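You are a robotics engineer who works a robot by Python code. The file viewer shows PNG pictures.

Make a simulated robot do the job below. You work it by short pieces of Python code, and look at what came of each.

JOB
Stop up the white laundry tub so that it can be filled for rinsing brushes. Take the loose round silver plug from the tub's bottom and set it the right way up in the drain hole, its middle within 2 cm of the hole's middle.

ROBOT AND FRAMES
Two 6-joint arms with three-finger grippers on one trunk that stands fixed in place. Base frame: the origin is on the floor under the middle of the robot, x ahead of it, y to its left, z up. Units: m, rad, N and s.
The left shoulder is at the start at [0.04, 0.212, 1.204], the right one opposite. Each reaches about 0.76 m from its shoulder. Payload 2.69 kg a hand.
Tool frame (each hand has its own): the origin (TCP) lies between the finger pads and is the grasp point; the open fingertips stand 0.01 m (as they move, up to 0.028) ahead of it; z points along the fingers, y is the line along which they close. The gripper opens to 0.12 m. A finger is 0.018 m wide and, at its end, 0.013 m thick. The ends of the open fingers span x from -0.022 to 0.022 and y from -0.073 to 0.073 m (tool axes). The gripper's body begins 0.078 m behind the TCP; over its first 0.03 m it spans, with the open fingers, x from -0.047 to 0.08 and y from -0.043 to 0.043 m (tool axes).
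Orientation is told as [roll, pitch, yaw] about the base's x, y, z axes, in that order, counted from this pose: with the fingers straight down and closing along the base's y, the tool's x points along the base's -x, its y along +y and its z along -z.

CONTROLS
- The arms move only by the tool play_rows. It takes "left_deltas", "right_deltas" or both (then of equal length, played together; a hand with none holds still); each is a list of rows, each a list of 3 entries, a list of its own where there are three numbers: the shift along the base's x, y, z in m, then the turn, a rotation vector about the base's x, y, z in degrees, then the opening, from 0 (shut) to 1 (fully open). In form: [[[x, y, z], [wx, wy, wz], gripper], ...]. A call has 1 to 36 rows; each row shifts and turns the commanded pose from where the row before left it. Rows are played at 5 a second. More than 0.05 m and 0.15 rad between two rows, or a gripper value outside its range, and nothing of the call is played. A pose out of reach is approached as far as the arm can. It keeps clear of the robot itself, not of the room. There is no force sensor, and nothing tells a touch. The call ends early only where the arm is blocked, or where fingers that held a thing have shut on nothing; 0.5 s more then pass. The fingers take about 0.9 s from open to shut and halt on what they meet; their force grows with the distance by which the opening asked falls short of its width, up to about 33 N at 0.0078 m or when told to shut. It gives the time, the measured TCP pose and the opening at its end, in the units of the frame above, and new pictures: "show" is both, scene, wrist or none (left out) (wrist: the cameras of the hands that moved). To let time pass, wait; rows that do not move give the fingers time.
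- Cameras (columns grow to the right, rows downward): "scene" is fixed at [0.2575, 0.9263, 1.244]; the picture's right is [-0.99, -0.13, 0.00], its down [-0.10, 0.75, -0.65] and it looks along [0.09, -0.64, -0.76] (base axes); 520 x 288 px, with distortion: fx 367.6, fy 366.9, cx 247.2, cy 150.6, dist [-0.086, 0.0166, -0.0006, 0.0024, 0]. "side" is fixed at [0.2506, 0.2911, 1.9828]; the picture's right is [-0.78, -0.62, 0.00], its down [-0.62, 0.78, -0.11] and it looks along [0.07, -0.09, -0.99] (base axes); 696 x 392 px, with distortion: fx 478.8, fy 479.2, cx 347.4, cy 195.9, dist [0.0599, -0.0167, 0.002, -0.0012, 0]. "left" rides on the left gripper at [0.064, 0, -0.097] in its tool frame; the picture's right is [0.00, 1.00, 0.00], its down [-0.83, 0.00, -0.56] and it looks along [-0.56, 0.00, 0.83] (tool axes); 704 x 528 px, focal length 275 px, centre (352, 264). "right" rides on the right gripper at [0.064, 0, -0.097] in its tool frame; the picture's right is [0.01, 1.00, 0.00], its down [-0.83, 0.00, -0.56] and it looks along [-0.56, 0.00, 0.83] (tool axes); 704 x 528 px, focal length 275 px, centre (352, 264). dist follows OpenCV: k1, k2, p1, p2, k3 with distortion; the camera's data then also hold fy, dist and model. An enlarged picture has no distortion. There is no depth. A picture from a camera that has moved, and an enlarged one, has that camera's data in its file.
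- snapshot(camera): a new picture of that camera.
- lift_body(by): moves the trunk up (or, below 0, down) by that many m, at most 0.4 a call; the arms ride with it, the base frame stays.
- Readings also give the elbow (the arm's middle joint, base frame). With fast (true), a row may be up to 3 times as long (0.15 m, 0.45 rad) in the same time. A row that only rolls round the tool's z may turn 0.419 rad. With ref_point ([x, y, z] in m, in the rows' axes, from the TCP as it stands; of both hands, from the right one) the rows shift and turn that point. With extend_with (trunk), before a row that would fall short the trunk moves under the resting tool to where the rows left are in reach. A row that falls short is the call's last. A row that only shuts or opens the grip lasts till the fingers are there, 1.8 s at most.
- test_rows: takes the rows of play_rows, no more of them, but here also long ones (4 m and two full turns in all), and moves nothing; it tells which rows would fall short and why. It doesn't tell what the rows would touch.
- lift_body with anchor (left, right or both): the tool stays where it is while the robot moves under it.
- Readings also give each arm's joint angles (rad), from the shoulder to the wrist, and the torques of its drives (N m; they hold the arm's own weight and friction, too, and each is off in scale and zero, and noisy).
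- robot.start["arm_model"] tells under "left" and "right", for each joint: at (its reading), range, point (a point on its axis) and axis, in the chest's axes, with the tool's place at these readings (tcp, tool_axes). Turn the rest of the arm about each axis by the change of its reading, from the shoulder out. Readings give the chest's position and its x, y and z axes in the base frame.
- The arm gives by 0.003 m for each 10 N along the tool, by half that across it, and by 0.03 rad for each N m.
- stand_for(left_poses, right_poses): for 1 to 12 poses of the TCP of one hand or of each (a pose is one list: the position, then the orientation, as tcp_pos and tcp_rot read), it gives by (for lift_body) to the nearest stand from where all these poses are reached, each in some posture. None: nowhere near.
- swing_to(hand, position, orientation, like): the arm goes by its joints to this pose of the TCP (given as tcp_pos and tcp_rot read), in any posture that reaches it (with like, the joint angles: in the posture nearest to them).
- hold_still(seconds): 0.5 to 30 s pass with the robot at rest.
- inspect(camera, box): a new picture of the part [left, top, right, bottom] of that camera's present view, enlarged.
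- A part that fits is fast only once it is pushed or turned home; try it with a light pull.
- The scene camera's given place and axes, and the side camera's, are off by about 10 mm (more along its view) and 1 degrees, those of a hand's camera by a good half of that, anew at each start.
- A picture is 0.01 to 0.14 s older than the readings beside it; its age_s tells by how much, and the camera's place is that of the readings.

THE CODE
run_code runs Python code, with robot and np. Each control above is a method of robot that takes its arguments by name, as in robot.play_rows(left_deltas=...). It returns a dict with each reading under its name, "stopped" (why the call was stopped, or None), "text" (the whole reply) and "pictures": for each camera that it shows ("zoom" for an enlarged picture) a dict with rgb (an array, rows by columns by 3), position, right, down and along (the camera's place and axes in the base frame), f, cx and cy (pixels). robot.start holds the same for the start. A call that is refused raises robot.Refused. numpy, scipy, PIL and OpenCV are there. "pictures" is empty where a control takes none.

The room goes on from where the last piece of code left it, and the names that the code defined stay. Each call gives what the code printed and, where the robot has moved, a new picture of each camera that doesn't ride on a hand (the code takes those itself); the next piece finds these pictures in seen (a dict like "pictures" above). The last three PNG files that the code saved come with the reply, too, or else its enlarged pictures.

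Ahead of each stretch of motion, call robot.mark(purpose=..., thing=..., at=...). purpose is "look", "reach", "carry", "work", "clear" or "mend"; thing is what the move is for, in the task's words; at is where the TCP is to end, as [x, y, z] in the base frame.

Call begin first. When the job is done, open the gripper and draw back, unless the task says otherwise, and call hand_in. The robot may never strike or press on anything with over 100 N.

Request:
begin()

```text
The code runs in /workdir/runs/start0.
t: 0.0
left_tcp_pos: [0.3331, 0.4281, 0.8622]
left_tcp_rot: [0.0, -0.001, 0.001]
left_grip_width: 0.1197
left_joint angles: [0.182, 0.902, 0.0, 1.756, 0.937, -1.866, 0.152]
left_joint torques: [7.58, 9.69, 0.46, 3.15, -0.02, 0.0, 0.02]
left_elbow: [0.099, 0.4451, 1.0314]
right_tcp_pos: [0.3357, -0.3203, 0.7973]
right_tcp_rot: [-0.001, 0.0, -0.001]
right_grip_width: 0.1199
right_joint angles: [0.154, 0.442, 0.0, 1.854, 0.478, -1.979, 0.129]
right_joint torques: [10.13, 6.2, -0.81, 4.42, 0.05, -0.04, 0.01]
right_elbow: [0.1104, -0.3375, 0.9459]
trunk travel left (down, up): [-0.331, 0.166]
chest position: [0.0004, 0.0009, 1.2038]
chest axes: [[1.0, 0.0, -0.0001], [0.0, 1.0, -0.0001], [0.0001, 0.0001, 1.0]]
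at 0 s; pictures: scene, side
```

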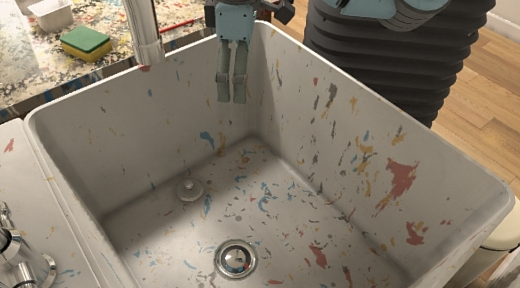

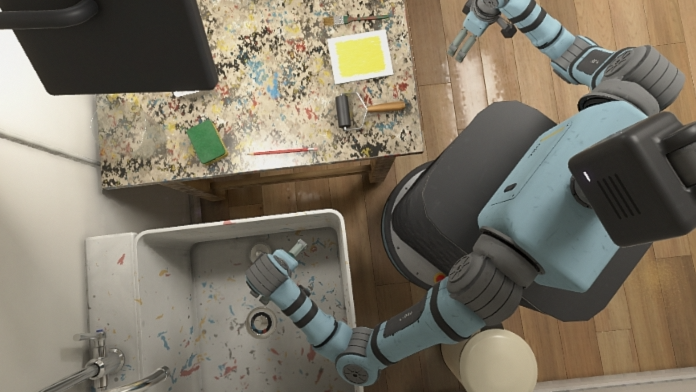

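```python
from PIL import Image
import json
print(robot.start.keys())
print(robot.start['arm_model'])
def sv(p,name):
    Image.fromarray(p['rgb']).save(name)
def info(p):
    return {k:v for k,v in p.items() if k!='rgb'}
r=robot.snapshot(camera='left'); L0=r['pictures']['left']; sv(L0,'L0.png'); print(info(L0))
r=robot.inspect(camera='scene',box=[160,160,280,288]); Z0=r['pictures']['zoom']; sv(Z0,'Z0.png'); print(info(Z0))
r=robot.inspect(camera='side',box=[210,230,330,350]); Z1=r['pictures']['zoom']; sv(Z1,'Z1.png'); print(info(Z1))
```

```text
dict_keys(['stopped', 'text', 't', 'left_tcp_pos', 'left_tcp_rot', 'left_grip_width', 'left_joint angles', 'left_joint torques', 'left_elbow', 'right_tcp_pos', 'right_tcp_rot', 'right_grip_width', 'right_joint angles', 'right_joint torques', 'right_elbow', 'trunk travel left (down, up)', 'chest position', 'chest axes', 'pictures', 'arm_model'])
{'left': {'at': [0.18169, 0.90146, 0.0, 1.7565, 0.93742, -1.86523, 0.15184], 'range': [[-1.15192, 2.96706], [-0.40143, 2.56563], [0.0, 0.0], [0.03491, 2.51327], [-2.86234, 2.86234], [-2.00713, 2.00713], [-3.00197, 3.00197]], 'point': [[0.0398, 0.1473, 0.0001], [0.0398, 0.2119, 0.0001], [0.0497, 0.2809, -0.0535], [0.1, 0.4419, -0.1737], [0.1804, 0.4521, -0.1672], [0.334, 0.4286, -0.12], [0.334, 0.4286, -0.175]], 'axis': [[0.0, -1.0, -0.0001], [0.9835, 0.0, 0.1808], [0.0, 0.0, 0.0], [0.1418, -0.6204, -0.7714], [-0.9459, 0.1449, -0.2904], [-0.1514, -0.9885, -0.0001], [-0.0002, -0.0001, 1.0]], 'slides': [False, False, False, False, False, False, False], 'tcp': [0.3341, 0.4286, -0.3404], 'tool_axes': [[-1.0, 0.0001, -0.0002], [0.0001, 1.0, 0.0001], [0.0002, 0.0001, -1.0]]}, 'right': {'at': [0.15394, 0.44209, 0.0, 1.85389, 0.47822, -1.97903, 0.12985], 'range': [[-1.15192, 2.96706], [-0.40143,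 2.56563], [0.0, 0.0], [0.03491, 2.51327], [-2.86234, 2.86234], [-2.00713, 2.00713], [-3.00197, 3.00197]], 'point': [[0.0398, -0.1475, 0.0001], [0.0398, -0.2122, 0.0001], [0.052, -0.2498, -0.0785], [0.1079, -0.3376, -0.2575], [0.1888, -0.3398, -0.2497], [0.3366, -0.3204, -0.1853], [0.3366, -0.3204, -0.2403]], 'axis': [[0.0, -1.0, -0.0001], [-0.9881, 0.0, -0.1535], [0.0, 0.0, 0.0], [-0.0657, -0.9039, 0.4227], [0.91, 0.1195, 0.3969], [0.13, -0.9915, 0.0003], [-0.0001, -0.0004, -1.0]], 'slides': [False, False, False, False, False, False, False], 'tcp': [0.3366, -0.3205, -0.4057], 'tool_axes': [[-1.0, -0.0006, 0.0001], [-0.0006, 1.0, -0.0004], [-0.0001, -0.0004, -1.0]]}}
{'position': array([0.2703, 0.429 , 0.9596]), 'right': array([ 0.0044,  1.    , -0.0013]), 'down': array([ 0.8315, -0.003 ,  0.5555]), 'along': array([ 0.5555, -0.0036, -0.8315]), 'f': 275.2, 'cx': 352.0, 'cy': 264.0, 'age_s': 0.11}
{'position': array([0.2575, 0.9263, 1.244 ]), 'right': array([-0.9913, -0.1315,  0.    ]), 'down': array([-0.0999,  0.753 , -0.6504]), 'along': array([ 0.0855, -0.6447, -0.7596]), 'f': 811.4, 'cx': 321.6, 'cy': -20.9, 'age_s': 0.108}
{'position': array([0.2506, 0.2911, 1.9828]), 'right': array([-0.7813, -0.6242,  0.    ]), 'down': array([-0.6201,  0.7761, -0.1144]), 'along': array([ 0.0714, -0.0894, -0.9934]), 'f': 1568.0, 'cx': 599.6, 'cy': -110.8, 'age_s': 0.099}
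at 0 s; pictures: L0.png, Z0.png, Z1.png
```

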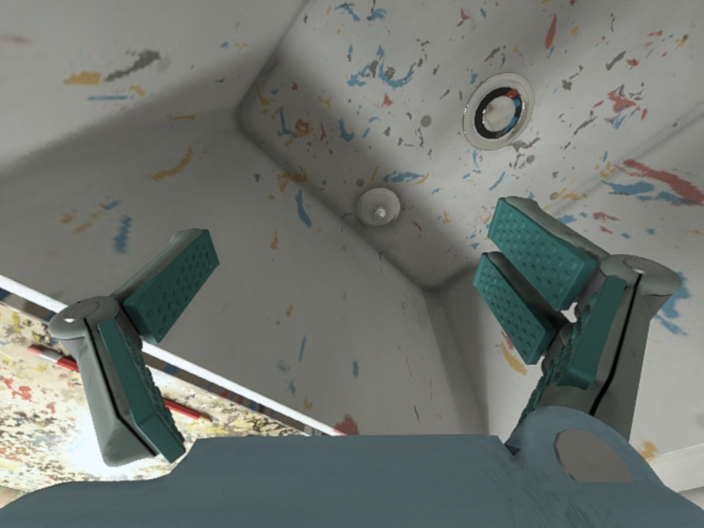

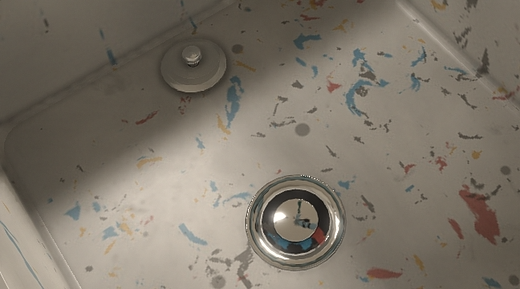

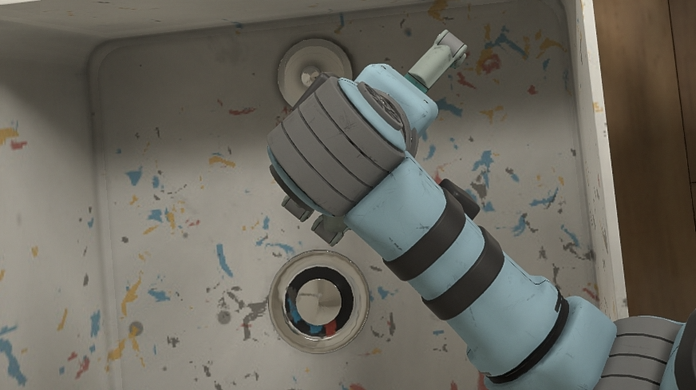

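```python
def zoom(cam,box,name=None,scale=1):
    r=robot.inspect(camera=cam,box=box); p=r['pictures']['zoom']
    if name:
        im=Image.fromarray(p['rgb'])
        if scale!=1: im=im.resize((im.width*scale,im.height*scale),Image.LANCZOS)
        im.save(name)
    print(name,p['rgb'].shape,info(p))
    return p
Ps=zoom('scene',[160,172,220,206],'Ps.png',2)
Pd=zoom('side',[230,236,290,270],'Pd.png')
Pl=zoom('left',[338,177,418,237],'Pl.png')
```

```text
Ps.png (289, 520, 3) {'position': array([0.2575, 0.9263, 1.244 ]), 'right': array([-0.9913, -0.1315,  0.    ]), 'down': array([-0.0999,  0.753 , -0.6504]), 'along': array([ 0.0855, -0.6447, -0.7596]), 'f': 3076.7, 'cx': 742.0, 'cy': -179.5, 'age_s': 0.108}
Pd.png (390, 696, 3) {'position': array([0.2506, 0.2911, 1.9828]), 'right': array([-0.7813, -0.6242,  0.    ]), 'down': array([-0.6201,  0.7761, -0.1144]), 'along': array([ 0.0714, -0.0894, -0.9934]), 'f': 5489.7, 'cx': 1345.5, 'cy': -456.5, 'age_s': 0.099}
Pl.png (528, 704, 3) {'position': array([0.2703, 0.429 , 0.9596]), 'right': array([ 0.0044,  1.    , -0.0013]), 'down': array([ 0.8315, -0.003 ,  0.5555]), 'along': array([ 0.5555, -0.0036, -0.8315]), 'f': 2421.5, 'cx': 123.2, 'cy': 765.6, 'age_s': 0.11}
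at 0 s; pictures: Ps.png, Pd.png, Pl.png
```

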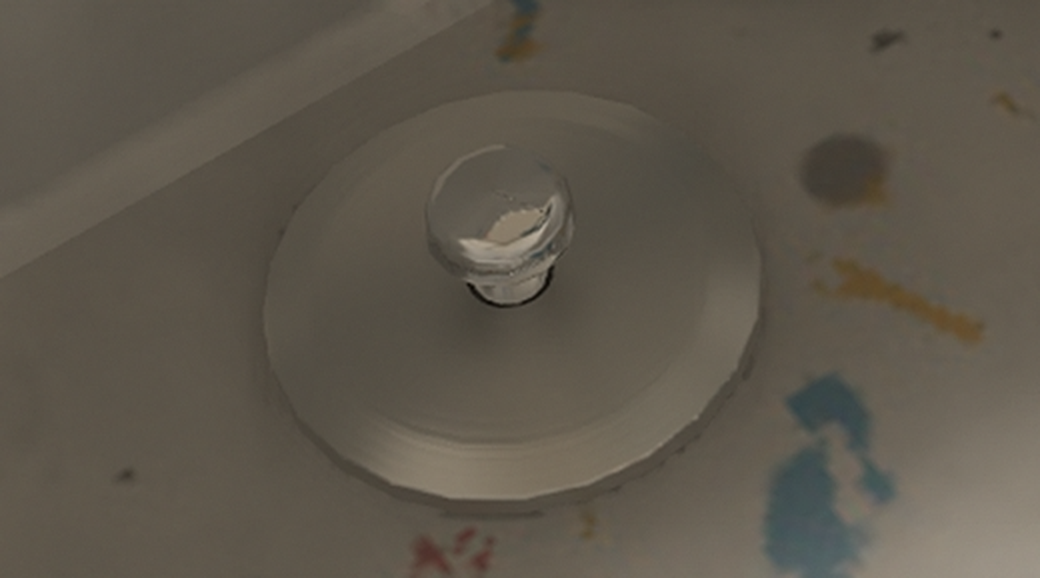

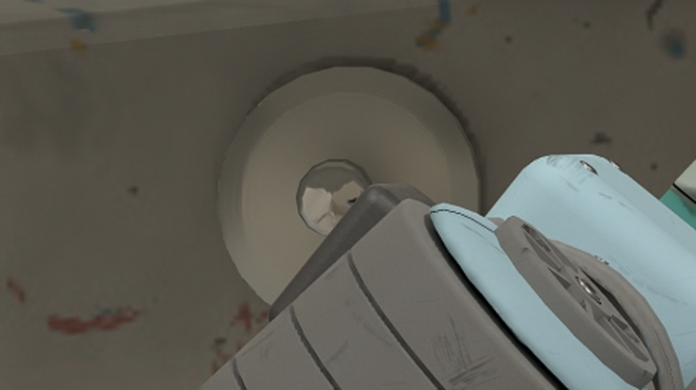

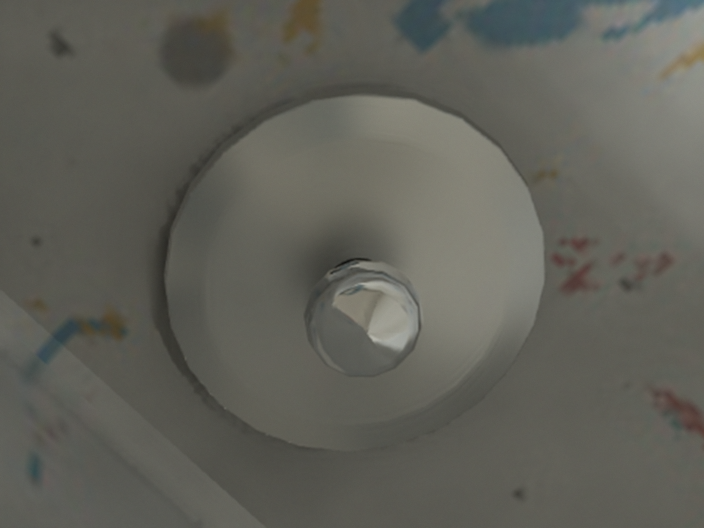

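```python
Ds=zoom('scene',[190,235,280,285],'Ds.png',2)
Dd=zoom('side',[221,299,301,344],'Dd.png')
Dl=zoom('left',[438,66,558,156],'Dl.png')
```

```text
Ds.png (289, 520, 3) {'position': array([0.2575, 0.9263, 1.244 ]), 'right': array([-0.9913, -0.1315,  0.    ]), 'down': array([-0.0999,  0.753 , -0.6504]), 'along': array([ 0.0855, -0.6447, -0.7596]), 'f': 2053.0, 'cx': 330.0, 'cy': -474.8, 'age_s': 0.108}
Dd.png (390, 696, 3) {'position': array([0.2506, 0.2911, 1.9828]), 'right': array([-0.7813, -0.6242,  0.    ]), 'down': array([-0.6201,  0.7761, -0.1144]), 'along': array([ 0.0714, -0.0894, -0.9934]), 'f': 4173.8, 'cx': 1094.5, 'cy': -889.9, 'age_s': 0.099}
Dl.png (528, 704, 3) {'position': array([0.2703, 0.429 , 0.9596]), 'right': array([ 0.0044,  1.    , -0.0013]), 'down': array([ 0.8315, -0.003 ,  0.5555]), 'along': array([ 0.5555, -0.0036, -0.8315]), 'f': 1614.3, 'cx': -504.5, 'cy': 1161.6, 'age_s': 0.11}
at 0 s; pictures: Ds.png, Dd.png, Dl.png
```

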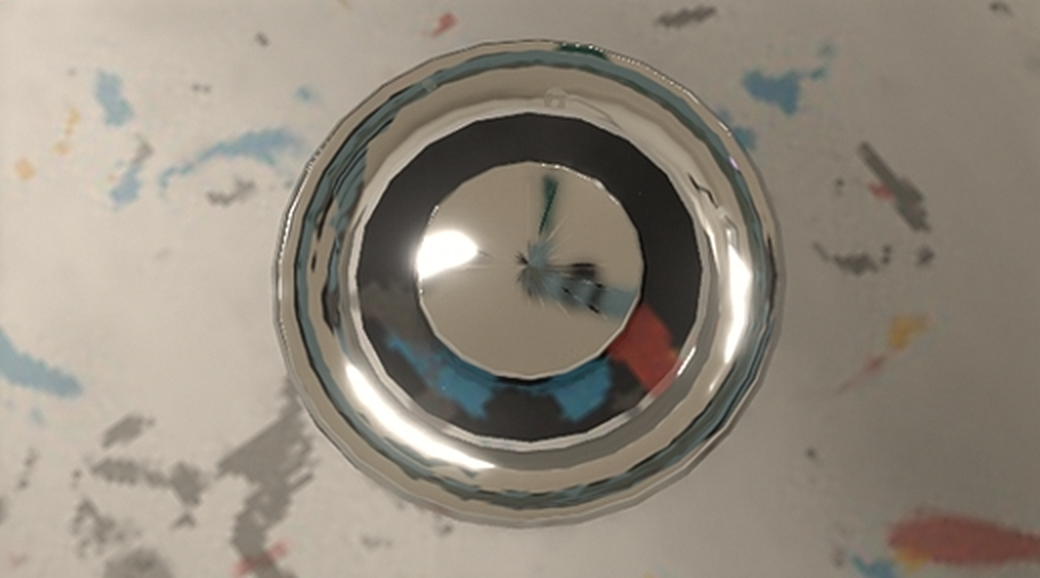

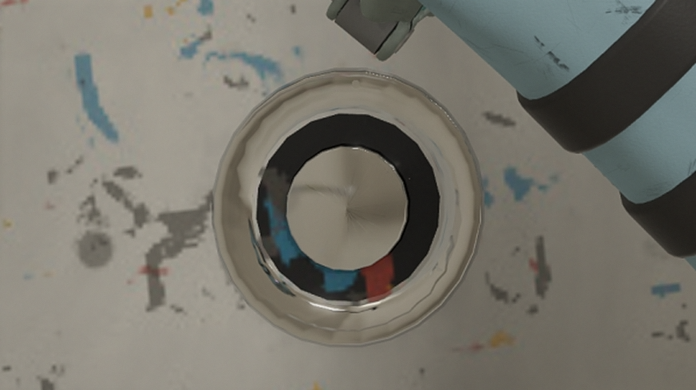

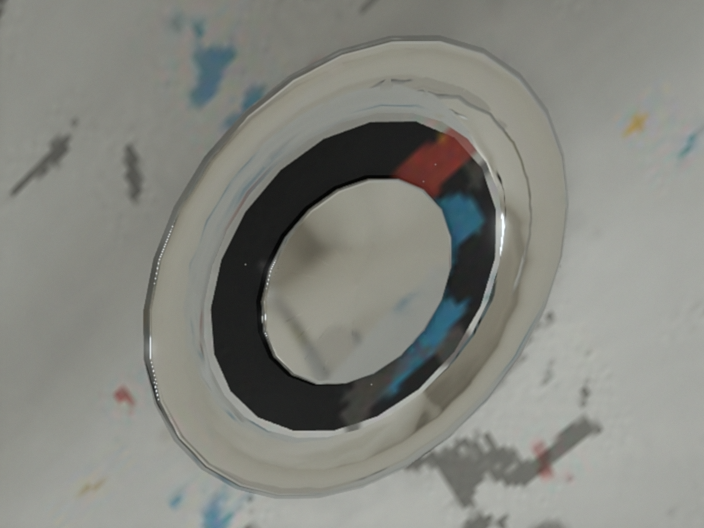

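```python
def ray(p,u,v):
    d=np.array(p['along'])+np.array(p['right'])*(u-p['cx'])/p['f']+np.array(p['down'])*(v-p['cy'])/p.get('fy',p['f'])
    return np.array(p['position']),d/np.linalg.norm(d)
def tri(rs):
    A=np.zeros((3,3));b=np.zeros(3)
    for o,d in rs:
        M=np.eye(3)-np.outer(d,d);A+=M;b+=M@o
    x=np.linalg.solve(A,b)
    return x.round(4),[round(float(np.linalg.norm(np.cross(x-o,d))),4) for o,d in rs]
def onz(p,u,v,z):
    o,d=ray(p,u,v);return o+d*(z-o[2])/d[2]
def proj(p,X):
    d=np.array(X)-p['position'];z=d@p['along']
    return np.array([p['cx']+p['f']*(d@p['right'])/z,p['cy']+p['f']*(d@p['down'])/z])
feats={
'knobtop':[(Ps,250,101),(Pd,335,198),(Pl,364,328)],
'plugc':[(Ps,256,148),(Pd,349,196),(Pl,355,271)],
'greydot':[(Ps,422,85),(Pl,196,51)],
'smalldot':[(Ps,62.5,237),(Pd,133,190),(Pl,519,493)],
'dash':[(Ps,443,20),(Pd,601,139),(Pl,60,44)],
'drain':[(Ds,265,138),(Dd,348,207),(Dl,356,277)],
'drain_in':[(Ds,265,135),(Dd,347,208),(Dl,357,281)],
}
for k,v in feats.items():
    rs=[ray(*a) for a in v]
    print(k,tri(rs))
    if len(rs)==3: print('    ',tri(rs[:2]),tri(rs[::2]),tri(rs[1:]))
print(robot.start['pictures'].keys())
for k,p in robot.start['pictures'].items(): print(k,info(p))
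```

```text
knobtop (array([0.4499, 0.4638, 0.5583]), [0.0043, 0.0058, 0.0082])
     (array([0.4531, 0.4589, 0.5546]), [0.0021, 0.0021]) (array([0.4469, 0.469 , 0.5662]), [0.005, 0.005]) (array([0.4539, 0.4667, 0.5364]), [0.006, 0.006])
plugc (array([0.4502, 0.4638, 0.5349]), [0.0053, 0.0058, 0.0092])
     (array([0.454 , 0.4589, 0.5319]), [0.0024, 0.0024]) (array([0.4469, 0.4691, 0.5434]), [0.0061, 0.0061]) (array([0.4561, 0.4678, 0.5032]), [0.006, 0.006])
greydot (array([0.4069, 0.4399, 0.5408]), [0.0058, 0.0058])
smalldot (array([0.496 , 0.4984, 0.5344]), [0.0049, 0.0061, 0.0087])
     (array([0.4998, 0.4935, 0.5303]), [0.0026, 0.0026]) (array([0.4927, 0.5032, 0.5417]), [0.0056, 0.0056]) (array([0.4984, 0.5011, 0.5193]), [0.0067, 0.0067])
dash (array([0.4087, 0.4104, 0.5304]), [0.0052, 0.0047, 0.0084])
     (array([0.4118, 0.4062, 0.529 ]), [0.0021, 0.0021]) (array([0.4057, 0.4161, 0.5399]), [0.0057, 0.0057]) (array([0.4165, 0.4125, 0.4805]), [0.0031, 0.0031])
drain (array([0.316 , 0.6178, 0.5413]), [0.0061, 0.0083, 0.0102])
     (array([0.3211, 0.6132, 0.526 ]), [0.0019, 0.0019]) (array([0.3143, 0.6224, 0.5463]), [0.0068, 0.0068]) (array([0.3097, 0.5995, 0.5924]), [0.0065, 0.0065])
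drain_in (array([0.3162, 0.6176, 0.5432]), [0.0058, 0.008, 0.0098])
     (array([0.321 , 0.6132, 0.5285]), [0.0019, 0.0019]) (array([0.3147, 0.622 , 0.548 ]), [0.0065, 0.0065]) (array([0.3101, 0.6   , 0.5923]), [0.0061, 0.0061])
dict_keys(['scene', 'right', 'left', 'side'])
scene {'position': array([0.2575, 0.9263, 1.244 ]), 'right': array([-0.9913, -0.1315,  0.    ]), 'down': array([-0.0999,  0.753 , -0.6504]), 'along': array([ 0.0855, -0.6447, -0.7596]), 'f': 367.6, 'cx': 247.2, 'cy': 150.6, 'fy': 366.9, 'dist': array([-0.086 ,  0.0166, -0.0006,  0.0024,  0.    ]), 'model': 'radial', 'age_s': 0.108}
right {'position': array([ 0.2743, -0.3221,  0.8935]), 'right': array([-4.7e-03,  1.0e+00, -4.0e-04]), 'down': array([0.8303, 0.0041, 0.5572]), 'along': array([ 0.5572,  0.0022, -0.8304]), 'f': 275.2, 'cx': 352.0, 'cy': 264.0, 'age_s': 0.119}
left {'position': array([0.2703, 0.429 , 0.9596]), 'right': array([ 0.0044,  1.    , -0.0013]), 'down': array([ 0.8315, -0.003 ,  0.5555]), 'along': array([ 0.5555, -0.0036, -0.8315]), 'f': 275.2, 'cx': 352.0, 'cy': 264.0, 'age_s': 0.11}
side {'position': array([0.2506, 0.2911, 1.9828]), 'right': array([-0.7813, -0.6242,  0.    ]), 'down': array([-0.6201,  0.7761, -0.1144]), 'along': array([ 0.0714, -0.0894, -0.9934]), 'f': 478.8, 'cx': 347.4, 'cy': 195.9, 'fy': 479.2, 'dist': array([ 0.0599, -0.0167,  0.002 , -0.0012,  0.    ]), 'model': 'radial', 'age_s': 0.099}
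at 0 s; pictures: none, as the robot has not moved
```

```python
Sf=zoom('scene',[0,0,520,288],'Sf.png',3)
Df=zoom('side',[40,190,400,392],'Df.png',2)
Sh=zoom('scene',[130,0,330,111],'Sh.png',2)
```

```text
Sf.png (289, 520, 3) {'position': array([0.2575, 0.9263, 1.244 ]), 'right': array([-0.9913, -0.1315,  0.    ]), 'down': array([-0.0999,  0.753 , -0.6504]), 'along': array([ 0.0855, -0.6447, -0.7596]), 'f': 347.7, 'cx': 247.9, 'cy': 150.9, 'age_s': 0.108}
Df.png (390, 696, 3) {'position': array([0.2506, 0.2911, 1.9828]), 'right': array([-0.7813, -0.6242,  0.    ]), 'down': array([-0.6201,  0.7761, -0.1144]), 'along': array([ 0.0714, -0.0894, -0.9934]), 'f': 933.6, 'cx': 589.5, 'cy': 11.9, 'age_s': 0.099}
Sh.png (289, 520, 3) {'position': array([0.2575, 0.9263, 1.244 ]), 'right': array([-0.9913, -0.1315,  0.    ]), 'down': array([-0.0999,  0.753 , -0.6504]), 'along': array([ 0.0855, -0.6447, -0.7596]), 'f': 924.7, 'cx': 305.6, 'cy': 388.7, 'age_s': 0.108}
at 0 s; pictures: Sf.png, Df.png, Sh.png
```

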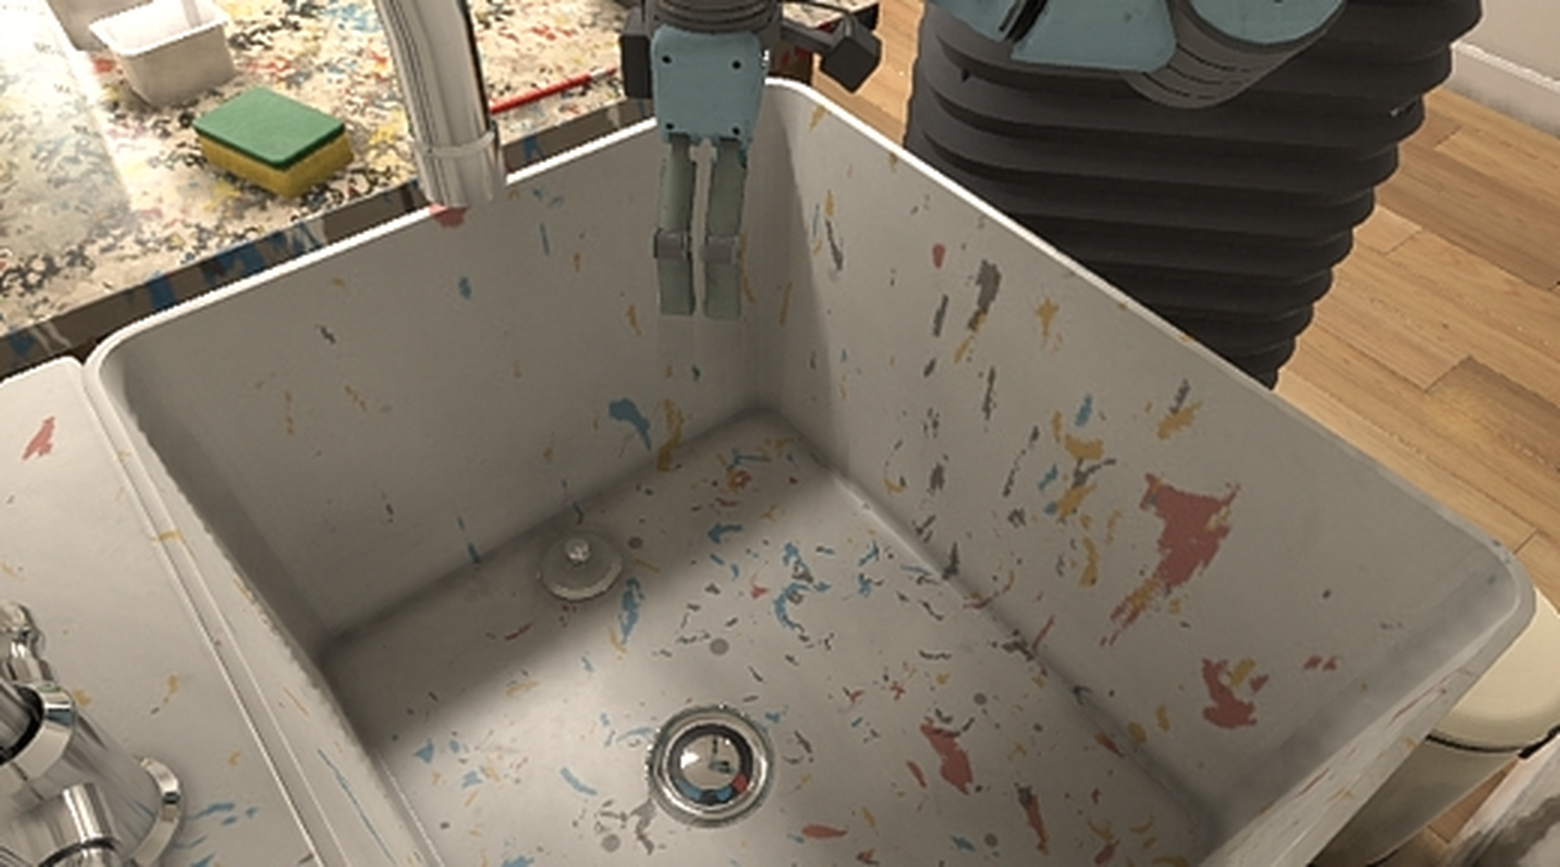

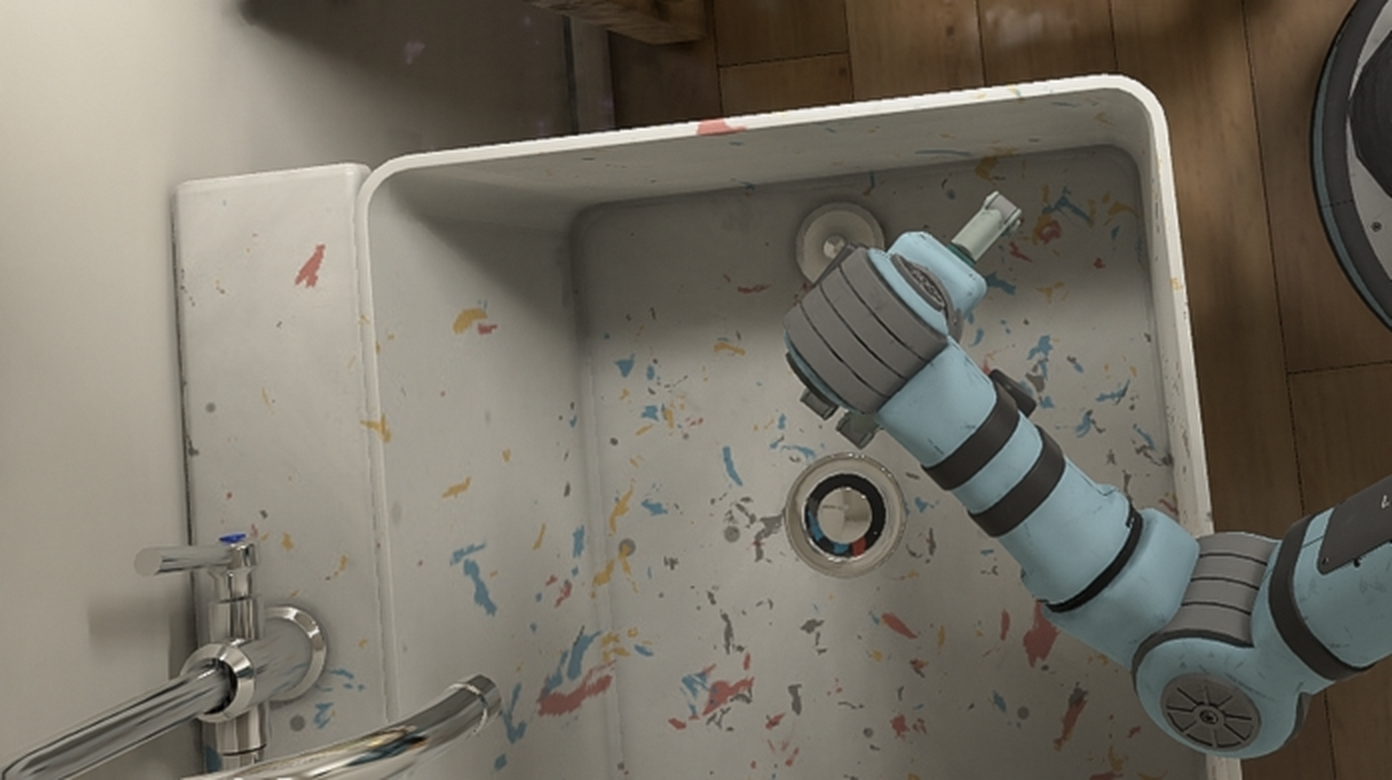

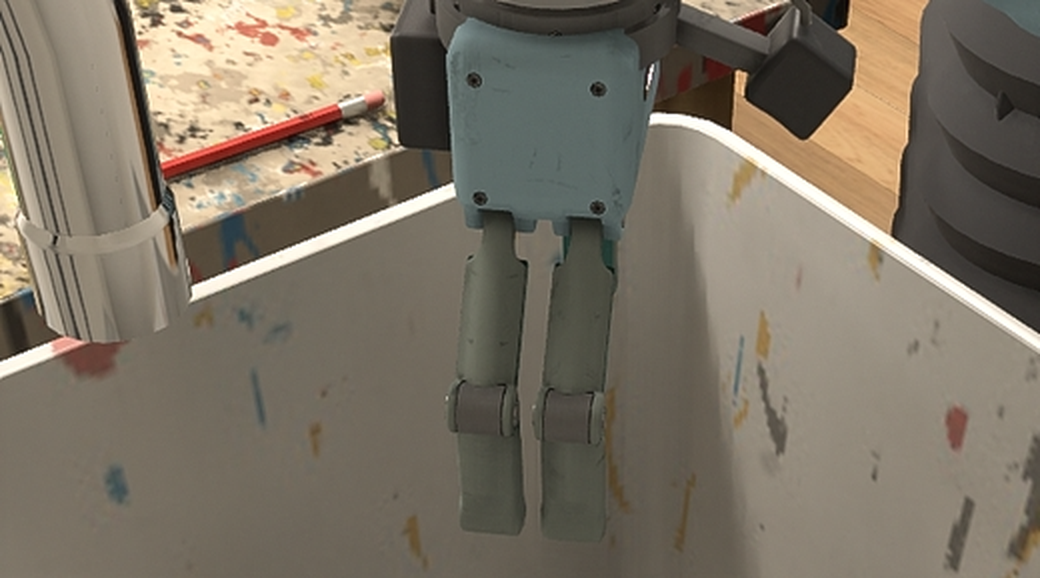

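```python
print('red',tri([ray(Sf,447/3,209/3),ray(Df,715/2,127/2)]))
print('yellow',tri([ray(Sf,168/3,537/3),ray(Df,372/2,425/2)]))
print('reddeck',tri([ray(Sf,40/3,437/3),ray(Df,312/2,266/2)]))
print('spout',tri([ray(Sf,465/3,190/3),ray(Df,487/2,692/2)]))
print('greydot2',tri([ray(Sf,610/3,843/3),ray(Df,731/2,534/2)]))
print('greydot3',tri([ray(Sf,990/3,841/3),ray(Df,868/2,732/2)]))
for z in (0.87,):
    for n,(u,v) in dict(a=(100,350),b=(780,80),c=(1530,570),d=(1240,865),e=(400,865),f=(1150,315)).items():
        print(n,onz(Sf,u/3,v/3,z).round(3))
    for n,(u,v) in dict(a=(372,172),b=(1150,88),f=(1200,500),g=(1225,775),e=(392,700),h=(715,127)).items():
        print('D',n,onz(Df,u/2,v/2,z).round(3))
for n,(u,v) in dict(a=(322,650),b=(760,408),c=(1225,820)).items():
    print(n,onz(Sf,u/3,v/3,0.53).round(3))
for n,(u,v) in dict(a=(580,212),b=(1130,150),c=(1170,470),d=(615,770),e=(850,175)).items():
    print('D',n,onz(Df,u/2,v/2,0.53).round(3))
```

```text
red (array([0.5132, 0.4144, 0.8469]), [0.0002, 0.0002])
yellow (array([0.5588, 0.6781, 0.8502]), [0.0014, 0.0014])
reddeck (array([0.6491, 0.6299, 0.8528]), [0.0022, 0.0022])
spout (array([0.377 , 0.6691, 1.0522]), [0.0013, 0.0013])
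greydot2 (array([0.3802, 0.6786, 0.5269]), [0.0026, 0.0026])
greydot3 (array([0.1789, 0.6916, 0.6627]), [0.0295, 0.0295])
a [0.638 0.583 0.87 ]
b [0.319 0.275 0.87 ]
c [-0.045  0.63   0.87 ]
d [0.101 0.776 0.87 ]
e [0.395 0.815 0.87 ]
f [0.098 0.485 0.87 ]
D a [0.65 0.56 0.87]
D b [0.32  0.232 0.87 ]
D f [0.147 0.402 0.87 ]
D g [0.039 0.513 0.87 ]
D e [0.44 0.78 0.87]
D h [0.508 0.412 0.87 ]
a [0.636 0.563 0.53 ]
b [0.33  0.264 0.53 ]
c [-0.036  0.608  0.53 ]
D a [0.626 0.564 0.53 ]
D b [0.323 0.261 0.53 ]
D c [0.147 0.432 0.53 ]
D d [0.334 0.863 0.53 ]
D e [0.481 0.412 0.53 ]
at 0 s; pictures: none, as the robot has not moved
```

```python
from scipy.spatial.transform import Rotation as Rot
from scipy.optimize import least_squares
AM=robot.start['arm_model']['left']
R0=np.array([[-1,0,0],[0,1,0],[0,0,-1.]])
def Rof(rpy): return Rot.from_euler('xyz',rpy).as_matrix()@R0
def fk(q,cz):
    R=np.eye(3);t=np.zeros(3);pts=[]
    for i in range(7):
        p=np.array(AM['point'][i]);a=np.array(AM['axis'][i])
        pts.append(R@p+t)
        if np.linalg.norm(a)>0:
            Ri=Rot.from_rotvec(a/np.linalg.norm(a)*(q[i]-AM['at'][i])).as_matrix()
            t=t+R@(p-Ri@p);R=R@Ri
    c=np.array([0.0004,0.0009,cz])
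    return np.array(pts)+c,R@np.array(AM['tcp'])+t+c,R@np.array(AM['tool_axes']).T
idx=[0,1,3,4,5,6]
lo=np.array([AM['range'][i][0] for i in idx]);hi=np.array([AM['range'][i][1] for i in idx])
def ik(pos,R,cz,q0=None):
    q0=np.array(AM['at'] if q0 is None else q0)
    def res(x):
        q=np.zeros(7);q[idx]=x
        _,p,Rr=fk(q,cz)
        return np.r_[p-pos,0.2*Rot.from_matrix(Rr@R.T).as_rotvec()]
    s=least_squares(res,np.clip(q0[idx],lo+1e-4,hi-1e-4),bounds=(lo,hi))
    q=np.zeros(7);q[idx]=s.x
    return q,np.linalg.norm(s.fun)
rimA=onz(Df,1160/2,130/2,0.85);rimB=onz(Df,1225/2,775/2,0.85);rimC=onz(Df,1100/2,82/2,0.85);rimD=onz(Df,420/2,161/2,0.85)
print(rimA,rimB,rimC,rimD, onz(Sf,1150/3,315/3,0.85))
def seg(a,b,n=60): return np.linspace(a,b,n)
rimF=seg(rimA-(rimB-rimA)*0.05,rimB+(rimB-rimA)*0.35,120); rimS=seg(rimC-(rimD-rimC)*0.05,rimD,100)
def clear(q,cz):
    P,t,R=fk(q,cz)
    up=seg(P[1],P[3]);fo=np.r_[seg(P[3],P[4]),seg(P[4],P[5])];ha=seg(P[5],t)
    f=lambda A,B: np.linalg.norm(A[:,None]-B[None],axis=2).min()
    return [round(f(a,b),3) for a in (up,fo,ha) for b in (rimF,rimS)],P
for name,pos,yaws in (('plug',np.array([0.452,0.461,0.565]),(0,20)),('drain',np.array([0.318,0.616,0.565]),(20,50))):
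  for yaw in yaws:
    for lean in (0,10,15,20,25,30):
        for dz in (-0.08,-0.12,-0.16,-0.2,-0.24):
            R=Rof([0,-np.radians(lean),np.radians(yaw)])
            q,e=ik(pos,R,1.2038+dz)
            if e<1e-3:
                c,P=clear(q,1.2038+dz)
                print(name,yaw,lean,dz,q.round(2),np.array(c),P[3].round(3))
```

```text
9 0.787]
plug 0 30 -0.24 [ 0.18  0.76  0.    1.41  0.81 -1.11 -0.12] [0.076 0.273 0.092 0.181 0.202 0.181] [0.106 0.416 0.761]
plug 20 0 -0.2 [ 0.81  0.5   0.    0.53  0.34 -1.42 -0.09] [0.017 0.148 0.036 0.1   0.266 0.1  ] [0.245 0.355 0.847]
plug 20 0 -0.24 [ 0.75  0.54  0.    0.79  0.39 -1.62 -0.02] [0.023 0.17  0.06  0.1   0.266 0.1  ] [0.232 0.364 0.8  ]
plug 20 10 -0.16 [ 0.58  0.51  0.    0.76  0.43 -1.24 -0.01] [0.002 0.179 0.009 0.115 0.233 0.115] [0.203 0.355 0.844]
plug 20 10 -0.2 [ 0.53  0.55  0.    0.98  0.46 -1.41  0.06] [0.031 0.199 0.048 0.115 0.233 0.115] [0.191 0.367 0.803]
plug 20 10 -0.24 [ 0.53  0.6   0.    1.14  0.49 -1.55  0.11] [0.054 0.213 0.082 0.115 0.233 0.115] [0.186 0.377 0.768]
plug 20 15 -0.12 [ 0.55  0.47  0.    0.62  0.43 -0.99 -0.06] [0.026 0.176 0.02  0.124 0.218 0.124] [0.201 0.346 0.876]
plug 20 15 -0.16 [ 0.46  0.52  0.    0.93  0.45 -1.2   0.05] [0.021 0.201 0.023 0.124 0.218 0.124] [0.178 0.359 0.829]
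plug 20 15 -0.2 [ 0.43  0.57  0.    1.12  0.49 -1.35  0.11] [0.045 0.218 0.059 0.124 0.218 0.124] [0.169 0.372 0.792]
plug 20 15 -0.24 [ 0.43  0.62  0.    1.26  0.52 -1.49  0.16] [0.065 0.229 0.091 0.124 0.218 0.124] [0.166 0.383 0.759]
plug 20 20 -0.12 [ 0.43  0.48  0.    0.79  0.45 -0.95  0.01] [0.021 0.196 0.003 0.134 0.205 0.134] [0.175 0.348 0.86 ]
plug 20 20 -0.16 [ 0.37  0.53  0.    1.04  0.46 -1.13  0.1 ] [0.037 0.22  0.038 0.134 0.205 0.134] [0.157 0.362 0.818]
plug 20 20 -0.2 [ 0.34  0.59  0.    1.22  0.49 -1.28  0.17] [0.058 0.235 0.069 0.134 0.205 0.134] [0.148 0.376 0.784]
plug 20 20 -0.24 [ 0.35  0.64  0.    1.36  0.53 -1.4   0.22] [0.075 0.244 0.098 0.134 0.205 0.134] [0.146 0.389 0.753]
plug 20 25 -0.08 [ 0.5   0.43  0.    0.48  0.5  -0.63 -0.13] [0.055 0.183 0.024 0.144 0.193 0.144] [0.191 0.335 0.903]
plug 20 25 -0.12 [ 0.34  0.49  0.    0.9   0.45 -0.88  0.06] [0.033 0.214 0.019 0.144 0.193 0.144] [0.154 0.35  0.849]
plug 20 25 -0.16 [ 0.29  0.54  0.    1.13  0.46 -1.05  0.15] [0.051 0.236 0.05  0.144 0.193 0.144] [0.138 0.364 0.811]
plug 20 25 -0.2 [ 0.26  0.6   0.    1.31  0.49 -1.19  0.22] [0.068 0.249 0.078 0.144 0.193 0.144] [0.13  0.379 0.778]
plug 20 25 -0.24 [ 0.26  0.66  0.    1.44  0.53 -1.31  0.27] [0.083 0.257 0.104 0.144 0.193 0.144] [0.127 0.393 0.748]
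plug 20 30 -0.08 [ 0.4   0.43  0.    0.61  0.49 -0.57 -0.08] [0.051 0.198 0.004 0.155 0.184 0.155] [0.168 0.335 0.889]
plug 20 30 -0.12 [ 0.27  0.49  0.    0.97  0.43 -0.79  0.1 ] [0.046 0.229 0.032 0.155 0.184 0.155] [0.136 0.35  0.841]
plug 20 30 -0.16 [ 0.21  0.55  0.    1.2   0.44 -0.95  0.19] [0.064 0.25  0.06  0.155 0.184 0.155] [0.12  0.365 0.805]
plug 20 30 -0.2 [ 0.19  0.61  0.    1.37  0.47 -1.09  0.27] [0.078 0.261 0.085 0.155 0.184 0.155] [0.112 0.381 0.773]
plug 20 30 -0.24 [ 0.19  0.68  0.    1.51  0.51 -1.21  0.33] [0.091 0.267 0.109 0.155 0.184 0.155] [0.11  0.397 0.745]
drain 20 0 -0.2 [ 0.76  0.86  0.    0.21  0.62 -1.24 -0.55] [0.053 0.239 0.064 0.244 0.277 0.288] [0.193 0.434 0.884]
drain 20 0 -0.24 [ 0.51  0.94  0.    0.67  0.79 -1.47 -0.34] [0.004 0.26  0.041 0.285 0.278 0.288] [0.149 0.45  0.828]
drain 20 10 -0.16 [ 0.39  0.86  0.    0.52  0.92 -1.08 -0.45] [0.033 0.273 0.033 0.282 0.246 0.305] [0.139 0.435 0.878]
drain 20 10 -0.2 [ 0.23  0.96  0.    0.83  1.   -1.19 -0.27] [0.002 0.289 0.006 0.305 0.246 0.305] [0.105 0.454 0.847]
drain 20 10 -0.24 [ 0.14  1.07  0.    1.    1.1  -1.26 -0.15] [0.016 0.292 0.022 0.305 0.246 0.305] [0.087 0.47  0.828]
drain 20 15 -0.16 [ 0.21  0.9   0.    0.72  1.04 -0.99 -0.36] [0.021 0.293 0.016 0.31  0.23  0.313] [0.105 0.442 0.871]
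drain 20 15 -0.2 [ 0.07  1.01  0.    0.96  1.11 -1.06 -0.2 ] [0.008 0.302 0.004 0.313 0.23  0.313] [0.079 0.461 0.85 ]
drain 20 15 -0.24 [-0.03  1.13  0.    1.11  1.21 -1.09 -0.08] [0.013 0.302 0.012 0.313 0.23  0.313] [0.064 0.479 0.839]
drain 20 20 -0.12 [ 0.3   0.81  0.    0.44  1.13 -0.78 -0.63] [0.049 0.282 0.038 0.286 0.217 0.322] [0.127 0.425 0.899]
drain 20 20 -0.16 [ 0.07  0.92  0.    0.84  1.13 -0.88 -0.31] [0.026 0.307 0.008 0.322 0.217 0.322] [0.081 0.446 0.869]
drain 20 20 -0.2 [-0.06  1.05  0.    1.05  1.19 -0.92 -0.14] [0.02  0.311 0.003 0.322 0.217 0.322] [0.059 0.467 0.856]
drain 20 20 -0.24 [-0.2   1.2   0.    1.2   1.3  -0.9  -0.02] [0.015 0.307 0.002 0.322 0.217 0.322] [0.046 0.486 0.854]
drain 20 25 -0.12 [ 0.16  0.82  0.    0.59  1.23 -0.69 -0.58] [0.045 0.3   0.021 0.308 0.205 0.331] [0.099 0.428 0.891]
drain 20 25 -0.16 [-0.04  0.94  0.    0.92  1.2  -0.75 -0.29] [0.035 0.317 0.002 0.331 0.205 0.331] [0.061 0.449 0.87 ]
drain 20 25 -0.2 [-0.18  1.08  0.    1.12  1.24 -0.76 -0.1 ] [0.03  0.318 0.002 0.331 0.205 0.331] [0.042 0.471 0.862]
drain 20 25 -0.24 [-0.36  1.26  0.    1.27  1.36 -0.7   0.05] [0.027 0.311 0.009 0.331 0.205 0.331] [0.035 0.492 0.869]
drain 20 30 -0.12 [ 0.06  0.82  0.    0.67  1.34 -0.59 -0.61] [0.048 0.311 0.009 0.322 0.195 0.341] [0.08  0.428 0.887]
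drain 20 30 -0.16 [-0.13  0.95  0.    0.97  1.26 -0.61 -0.29] [0.044 0.324 0.005 0.341 0.195 0.341] [0.046 0.451 0.87 ]
drain 20 30 -0.2 [-0.29  1.09  0.    1.17  1.27 -0.6  -0.07] [0.039 0.322 0.004 0.341 0.195 0.341] [0.029 0.473 0.867]
drain 20 30 -0.24 [-0.5   1.3   0.    1.32  1.38 -0.5   0.12] [0.039 0.312 0.017 0.341 0.195 0.341] [0.028 0.496 0.883]
drain 50 0 -0.2 [ 0.76  0.86  0.    0.21  0.62 -1.24 -0.02] [0.053 0.239 0.064 0.244 0.277 0.288] [0.193 0.434 0.884]
drain 50 0 -0.24 [ 0.51  0.94  0.    0.67  0.79 -1.47  0.18] [0.004 0.26  0.041 0.285 0.278 0.288] [0.149 0.45  0.828]
drain 50 10 -0.16 [ 0.34  0.85  0.    0.65  0.79 -1.1   0.22] [0.022 0.274 0.022 0.285 0.242 0.286] [0.131 0.432 0.87 ]
drain 50 10 -0.2 [ 0.22  0.94  0.    0.91  0.87 -1.22  0.36] [0.006 0.287 0.009 0.286 0.242 0.286] [0.105 0.45  0.842]
drain 50 10 -0.24 [ 0.15  1.05  0.    1.07  0.96 -1.3   0.46] [0.022 0.291 0.028 0.286 0.242 0.286] [0.089 0.466 0.822]
drain 50 15 -0.12 [ 0.37  0.77  0.    0.48  0.76 -0.87  0.15] [0.048 0.267 0.04  0.269 0.226 0.285] [0.143 0.416 0.897]
drain 50 15 -0.16 [ 0.18  0.87  0.    0.85  0.8  -1.04  0.36] [0.015 0.292 0.006 0.285 0.226 0.285] [0.102 0.436 0.862]
drain 50 15 -0.2 [ 0.08  0.97  0.    1.06  0.88 -1.13  0.48] [0.014 0.299 0.012 0.285 0.226 0.285] [0.081 0.455 0.842]
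drain 50 15 -0.24 [ 0.    1.09  0.    1.2   0.97 -1.18  0.58] [0.022 0.299 0.022 0.285 0.226 0.285] [0.068 0.473 0.829]
drain 50 20 -0.12 [ 0.2   0.78  0.    0.71  0.73 -0.82  0.32] [0.038 0.288 0.018 0.285 0.211 0.285] [0.11  0.418 0.885]
drain 50 20 -0.16 [ 0.06  0.88  0.    0.98  0.77 -0.95  0.49] [0.025 0.304 0.003 0.285 0.211 0.285] [0.08  0.439 0.859]
drain 50 20 -0.2 [-0.03  1.    0.    1.17  0.84 -1.03  0.61] [0.023 0.308 0.014 0.285 0.211 0.285] [0.063 0.459 0.844]
drain 50 20 -0.24 [-0.13  1.13  0.    1.31  0.94 -1.07  0.72] [0.02  0.305 0.017 0.285 0.211 0.285] [0.052 0.478 0.837]
drain 50 25 -0.08 [ 0.42  0.67  0.    0.21  0.8  -0.48 -0.01] [0.076 0.249 0.049 0.249 0.197 0.286] [0.16  0.395 0.926]
drain 50 25 -0.12 [ 0.1   0.77  0.    0.83  0.66 -0.75  0.45] [0.043 0.3   0.004 0.286 0.197 0.286] [0.088 0.418 0.878]
drain 50 25 -0.16 [-0.03  0.88  0.    1.08  0.69 -0.87  0.61] [0.036 0.313 0.011 0.286 0.197 0.286] [0.063 0.439 0.857]
drain 50 25 -0.2 [-0.13  1.01  0.    1.26  0.76 -0.94  0.74] [0.031 0.313 0.018 0.286 0.197 0.286] [0.048 0.461 0.845]
drain 50 25 -0.24 [-0.24  1.16  0.    1.4   0.87 -0.96  0.86] [0.022 0.308 0.013 0.286 0.197 0.286] [0.04  0.482 0.845]
drain 50 30 -0.08 [ 0.22  0.67  0.    0.51  0.64 -0.46  0.3 ] [0.062 0.274 0.018 0.274 0.187 0.287] [0.118 0.394 0.906]
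drain 50 30 -0.12 [ 0.02  0.77  0.    0.92  0.56 -0.67  0.59] [0.051 0.309 0.009 0.287 0.187 0.287] [0.072 0.416 0.873]
drain 50 30 -0.16 [-0.1   0.88  0.    1.16  0.59 -0.79  0.74] [0.046 0.319 0.02  0.287 0.187 0.287] [0.049 0.438 0.854]
drain 50 30 -0.2 [-0.21  1.01  0.    1.33  0.65 -0.86  0.87] [0.04  0.317 0.022 0.287 0.187 0.287] [0.035 0.461 0.845]
drain 50 30 -0.24 [-0.33  1.18  0.    1.47  0.74 -0.87  1.02] [0.027 0.31  0.013 0.287 0.187 0.287] [0.031 0.484 0.85 ]
at 0 s; pictures: none, as the robot has not moved
```

```python
A1=zoom('side',[235,235,515,392],'A1.png',2)
A2=zoom('scene',[290,0,470,100],'A2.png',2)
A3=zoom('side',[440,0,690,140],'A3.png',2)
```

```text
A1.png (390, 696, 3) {'position': array([0.2506, 0.2911, 1.9828]), 'right': array([-0.7813, -0.6242,  0.    ]), 'down': array([-0.6201,  0.7761, -0.1144]), 'along': array([ 0.0714, -0.0894, -0.9934]), 'f': 1197.3, 'cx': 279.6, 'cy': -95.9, 'age_s': 0.099}
A2.png (289, 520, 3) {'position': array([0.2575, 0.9263, 1.244 ]), 'right': array([-0.9913, -0.1315,  0.    ]), 'down': array([-0.0999,  0.753 , -0.6504]), 'along': array([ 0.0855, -0.6447, -0.7596]), 'f': 998.8, 'cx': -113.2, 'cy': 426.9, 'age_s': 0.108}
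A3.png (390, 696, 3) {'position': array([0.2506, 0.2911, 1.9828]), 'right': array([-0.7813, -0.6242,  0.    ]), 'down': array([-0.6201,  0.7761, -0.1144]), 'along': array([ 0.0714, -0.0894, -0.9934]), 'f': 1340.1, 'cx': -249.4, 'cy': 543.3, 'age_s': 0.099}
at 0 s; pictures: A1.png, A2.png, A3.png
```

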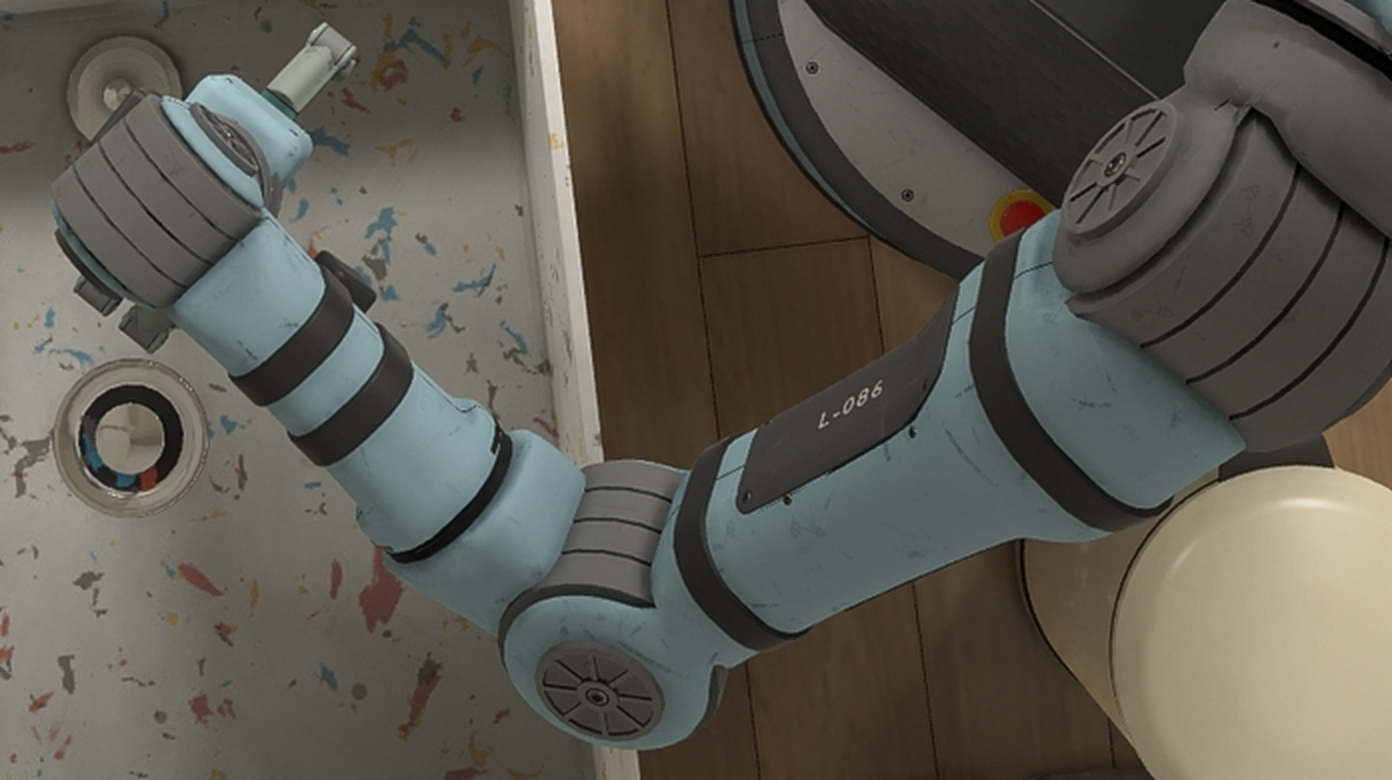

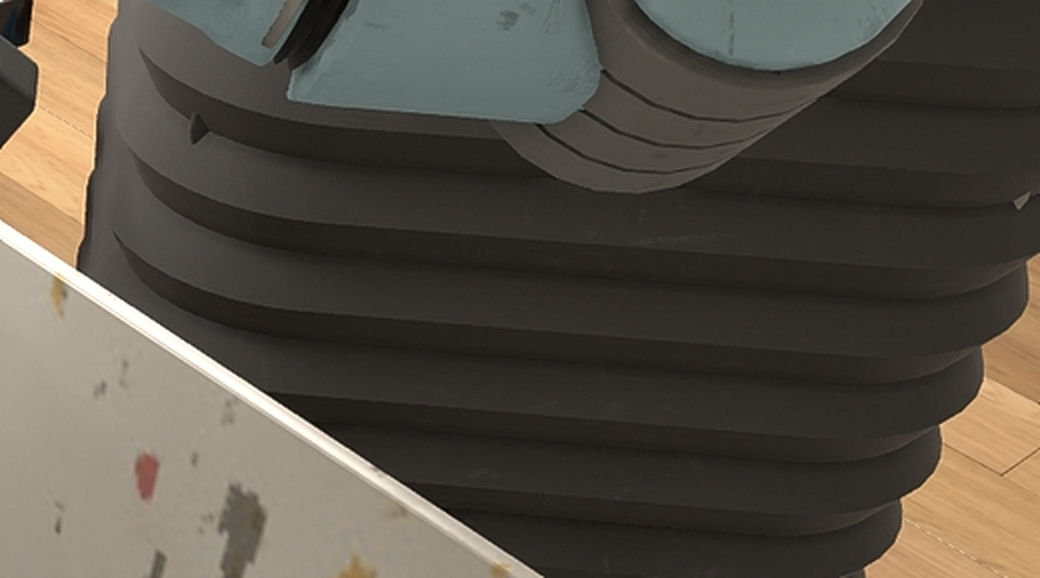

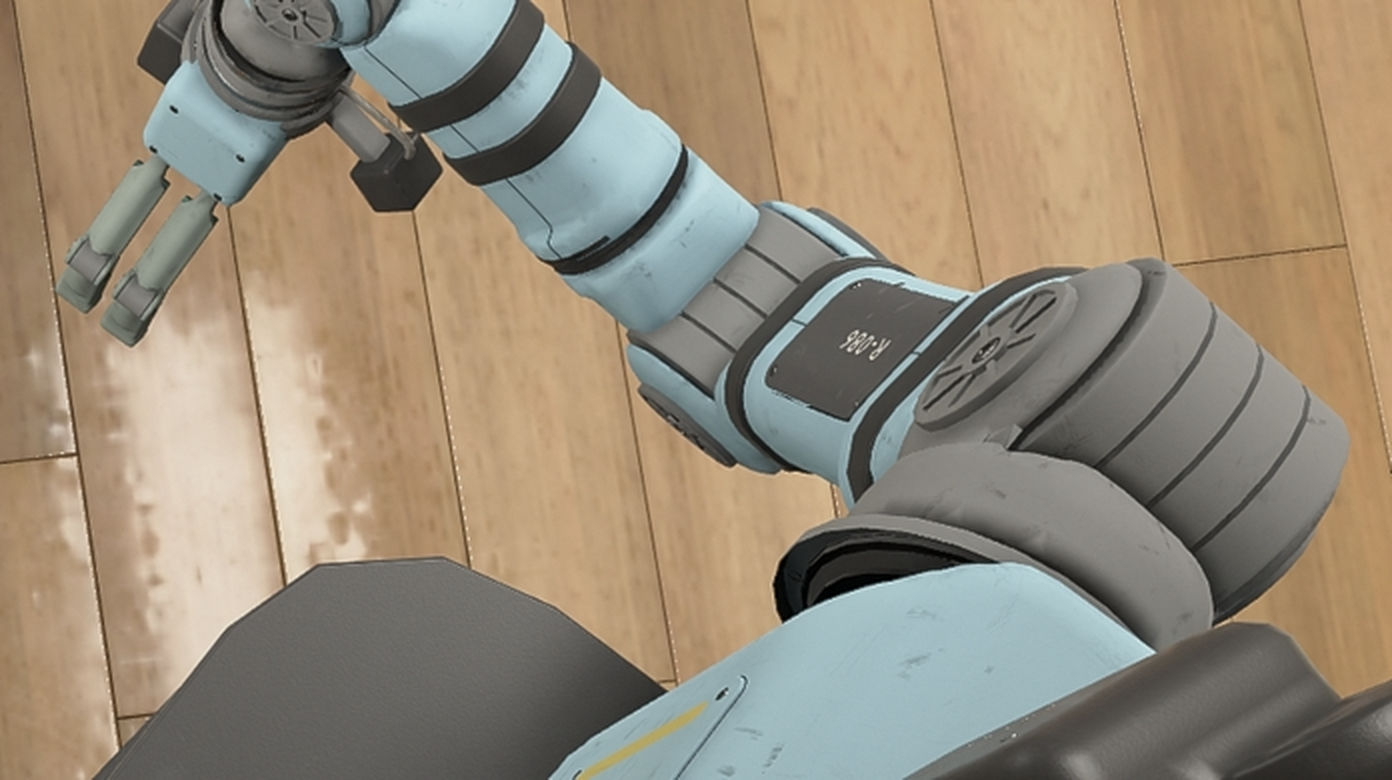

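```python
import cv2
def zq(cam,box):
    return robot.inspect(camera=cam,box=box)['pictures']['zoom']
def rawpix(p,X):
    d=np.array(X)-p['position'];c=np.array([d@p['right'],d@p['down'],d@p['along']])
    K=np.array([[p['f'],0,p['cx']],[0,p.get('fy',p['f']),p['cy']],[0,0,1]])
    return cv2.projectPoints(c[None],np.zeros(3),np.zeros(3),K,np.array(p.get('dist',np.zeros(5))))[0].ravel()
SP=robot.start['pictures']
hubs={'Lel':(A1,598/2,697/2),'Lsh':(A1,1116/2,164/2),'Lwr':(A1,228/2,138/2),'Rsh':(A3,988/2,351/2),'Rwr':(A3,292/2,14/2),'Rel':(A3,686/2,424/2)}
HZ={};tiles=[]
for k,(p,u,v) in hubs.items():
    o,d=ray(p,u,v);c=rawpix(SP['side'],o+d)
    l=int(c[0]-25);t=int(np.clip(c[1]-14,0,392-28))
    z=zq('side',[l,t,l+50,t+28]);HZ[k]=z
    uv=proj(z,o+d);im=z['rgb'].copy()
    cv2.drawMarker(im,(int(uv[0]),int(uv[1])),(255,0,0),cv2.MARKER_CROSS,8,1)
    print(k,uv.round(1),im.shape)
    tiles.append(cv2.resize(im,(696,390)))
Image.fromarray(np.vstack([np.hstack(tiles[i:i+2]) for i in (0,2,4)])).save('hubs.png')
```

```text
Lel [350.5 203.4] (390, 696, 3)
Lsh [350.8 201.4] (390, 696, 3)
Lwr [360.8 196.8] (390, 696, 3)
Rsh [357.7 199.8] (390, 696, 3)
Rwr [349.1  32.2] (390, 696, 3)
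Rel [356.  198.1] (390, 696, 3)
at 0 s; pictures: hubs.png
```

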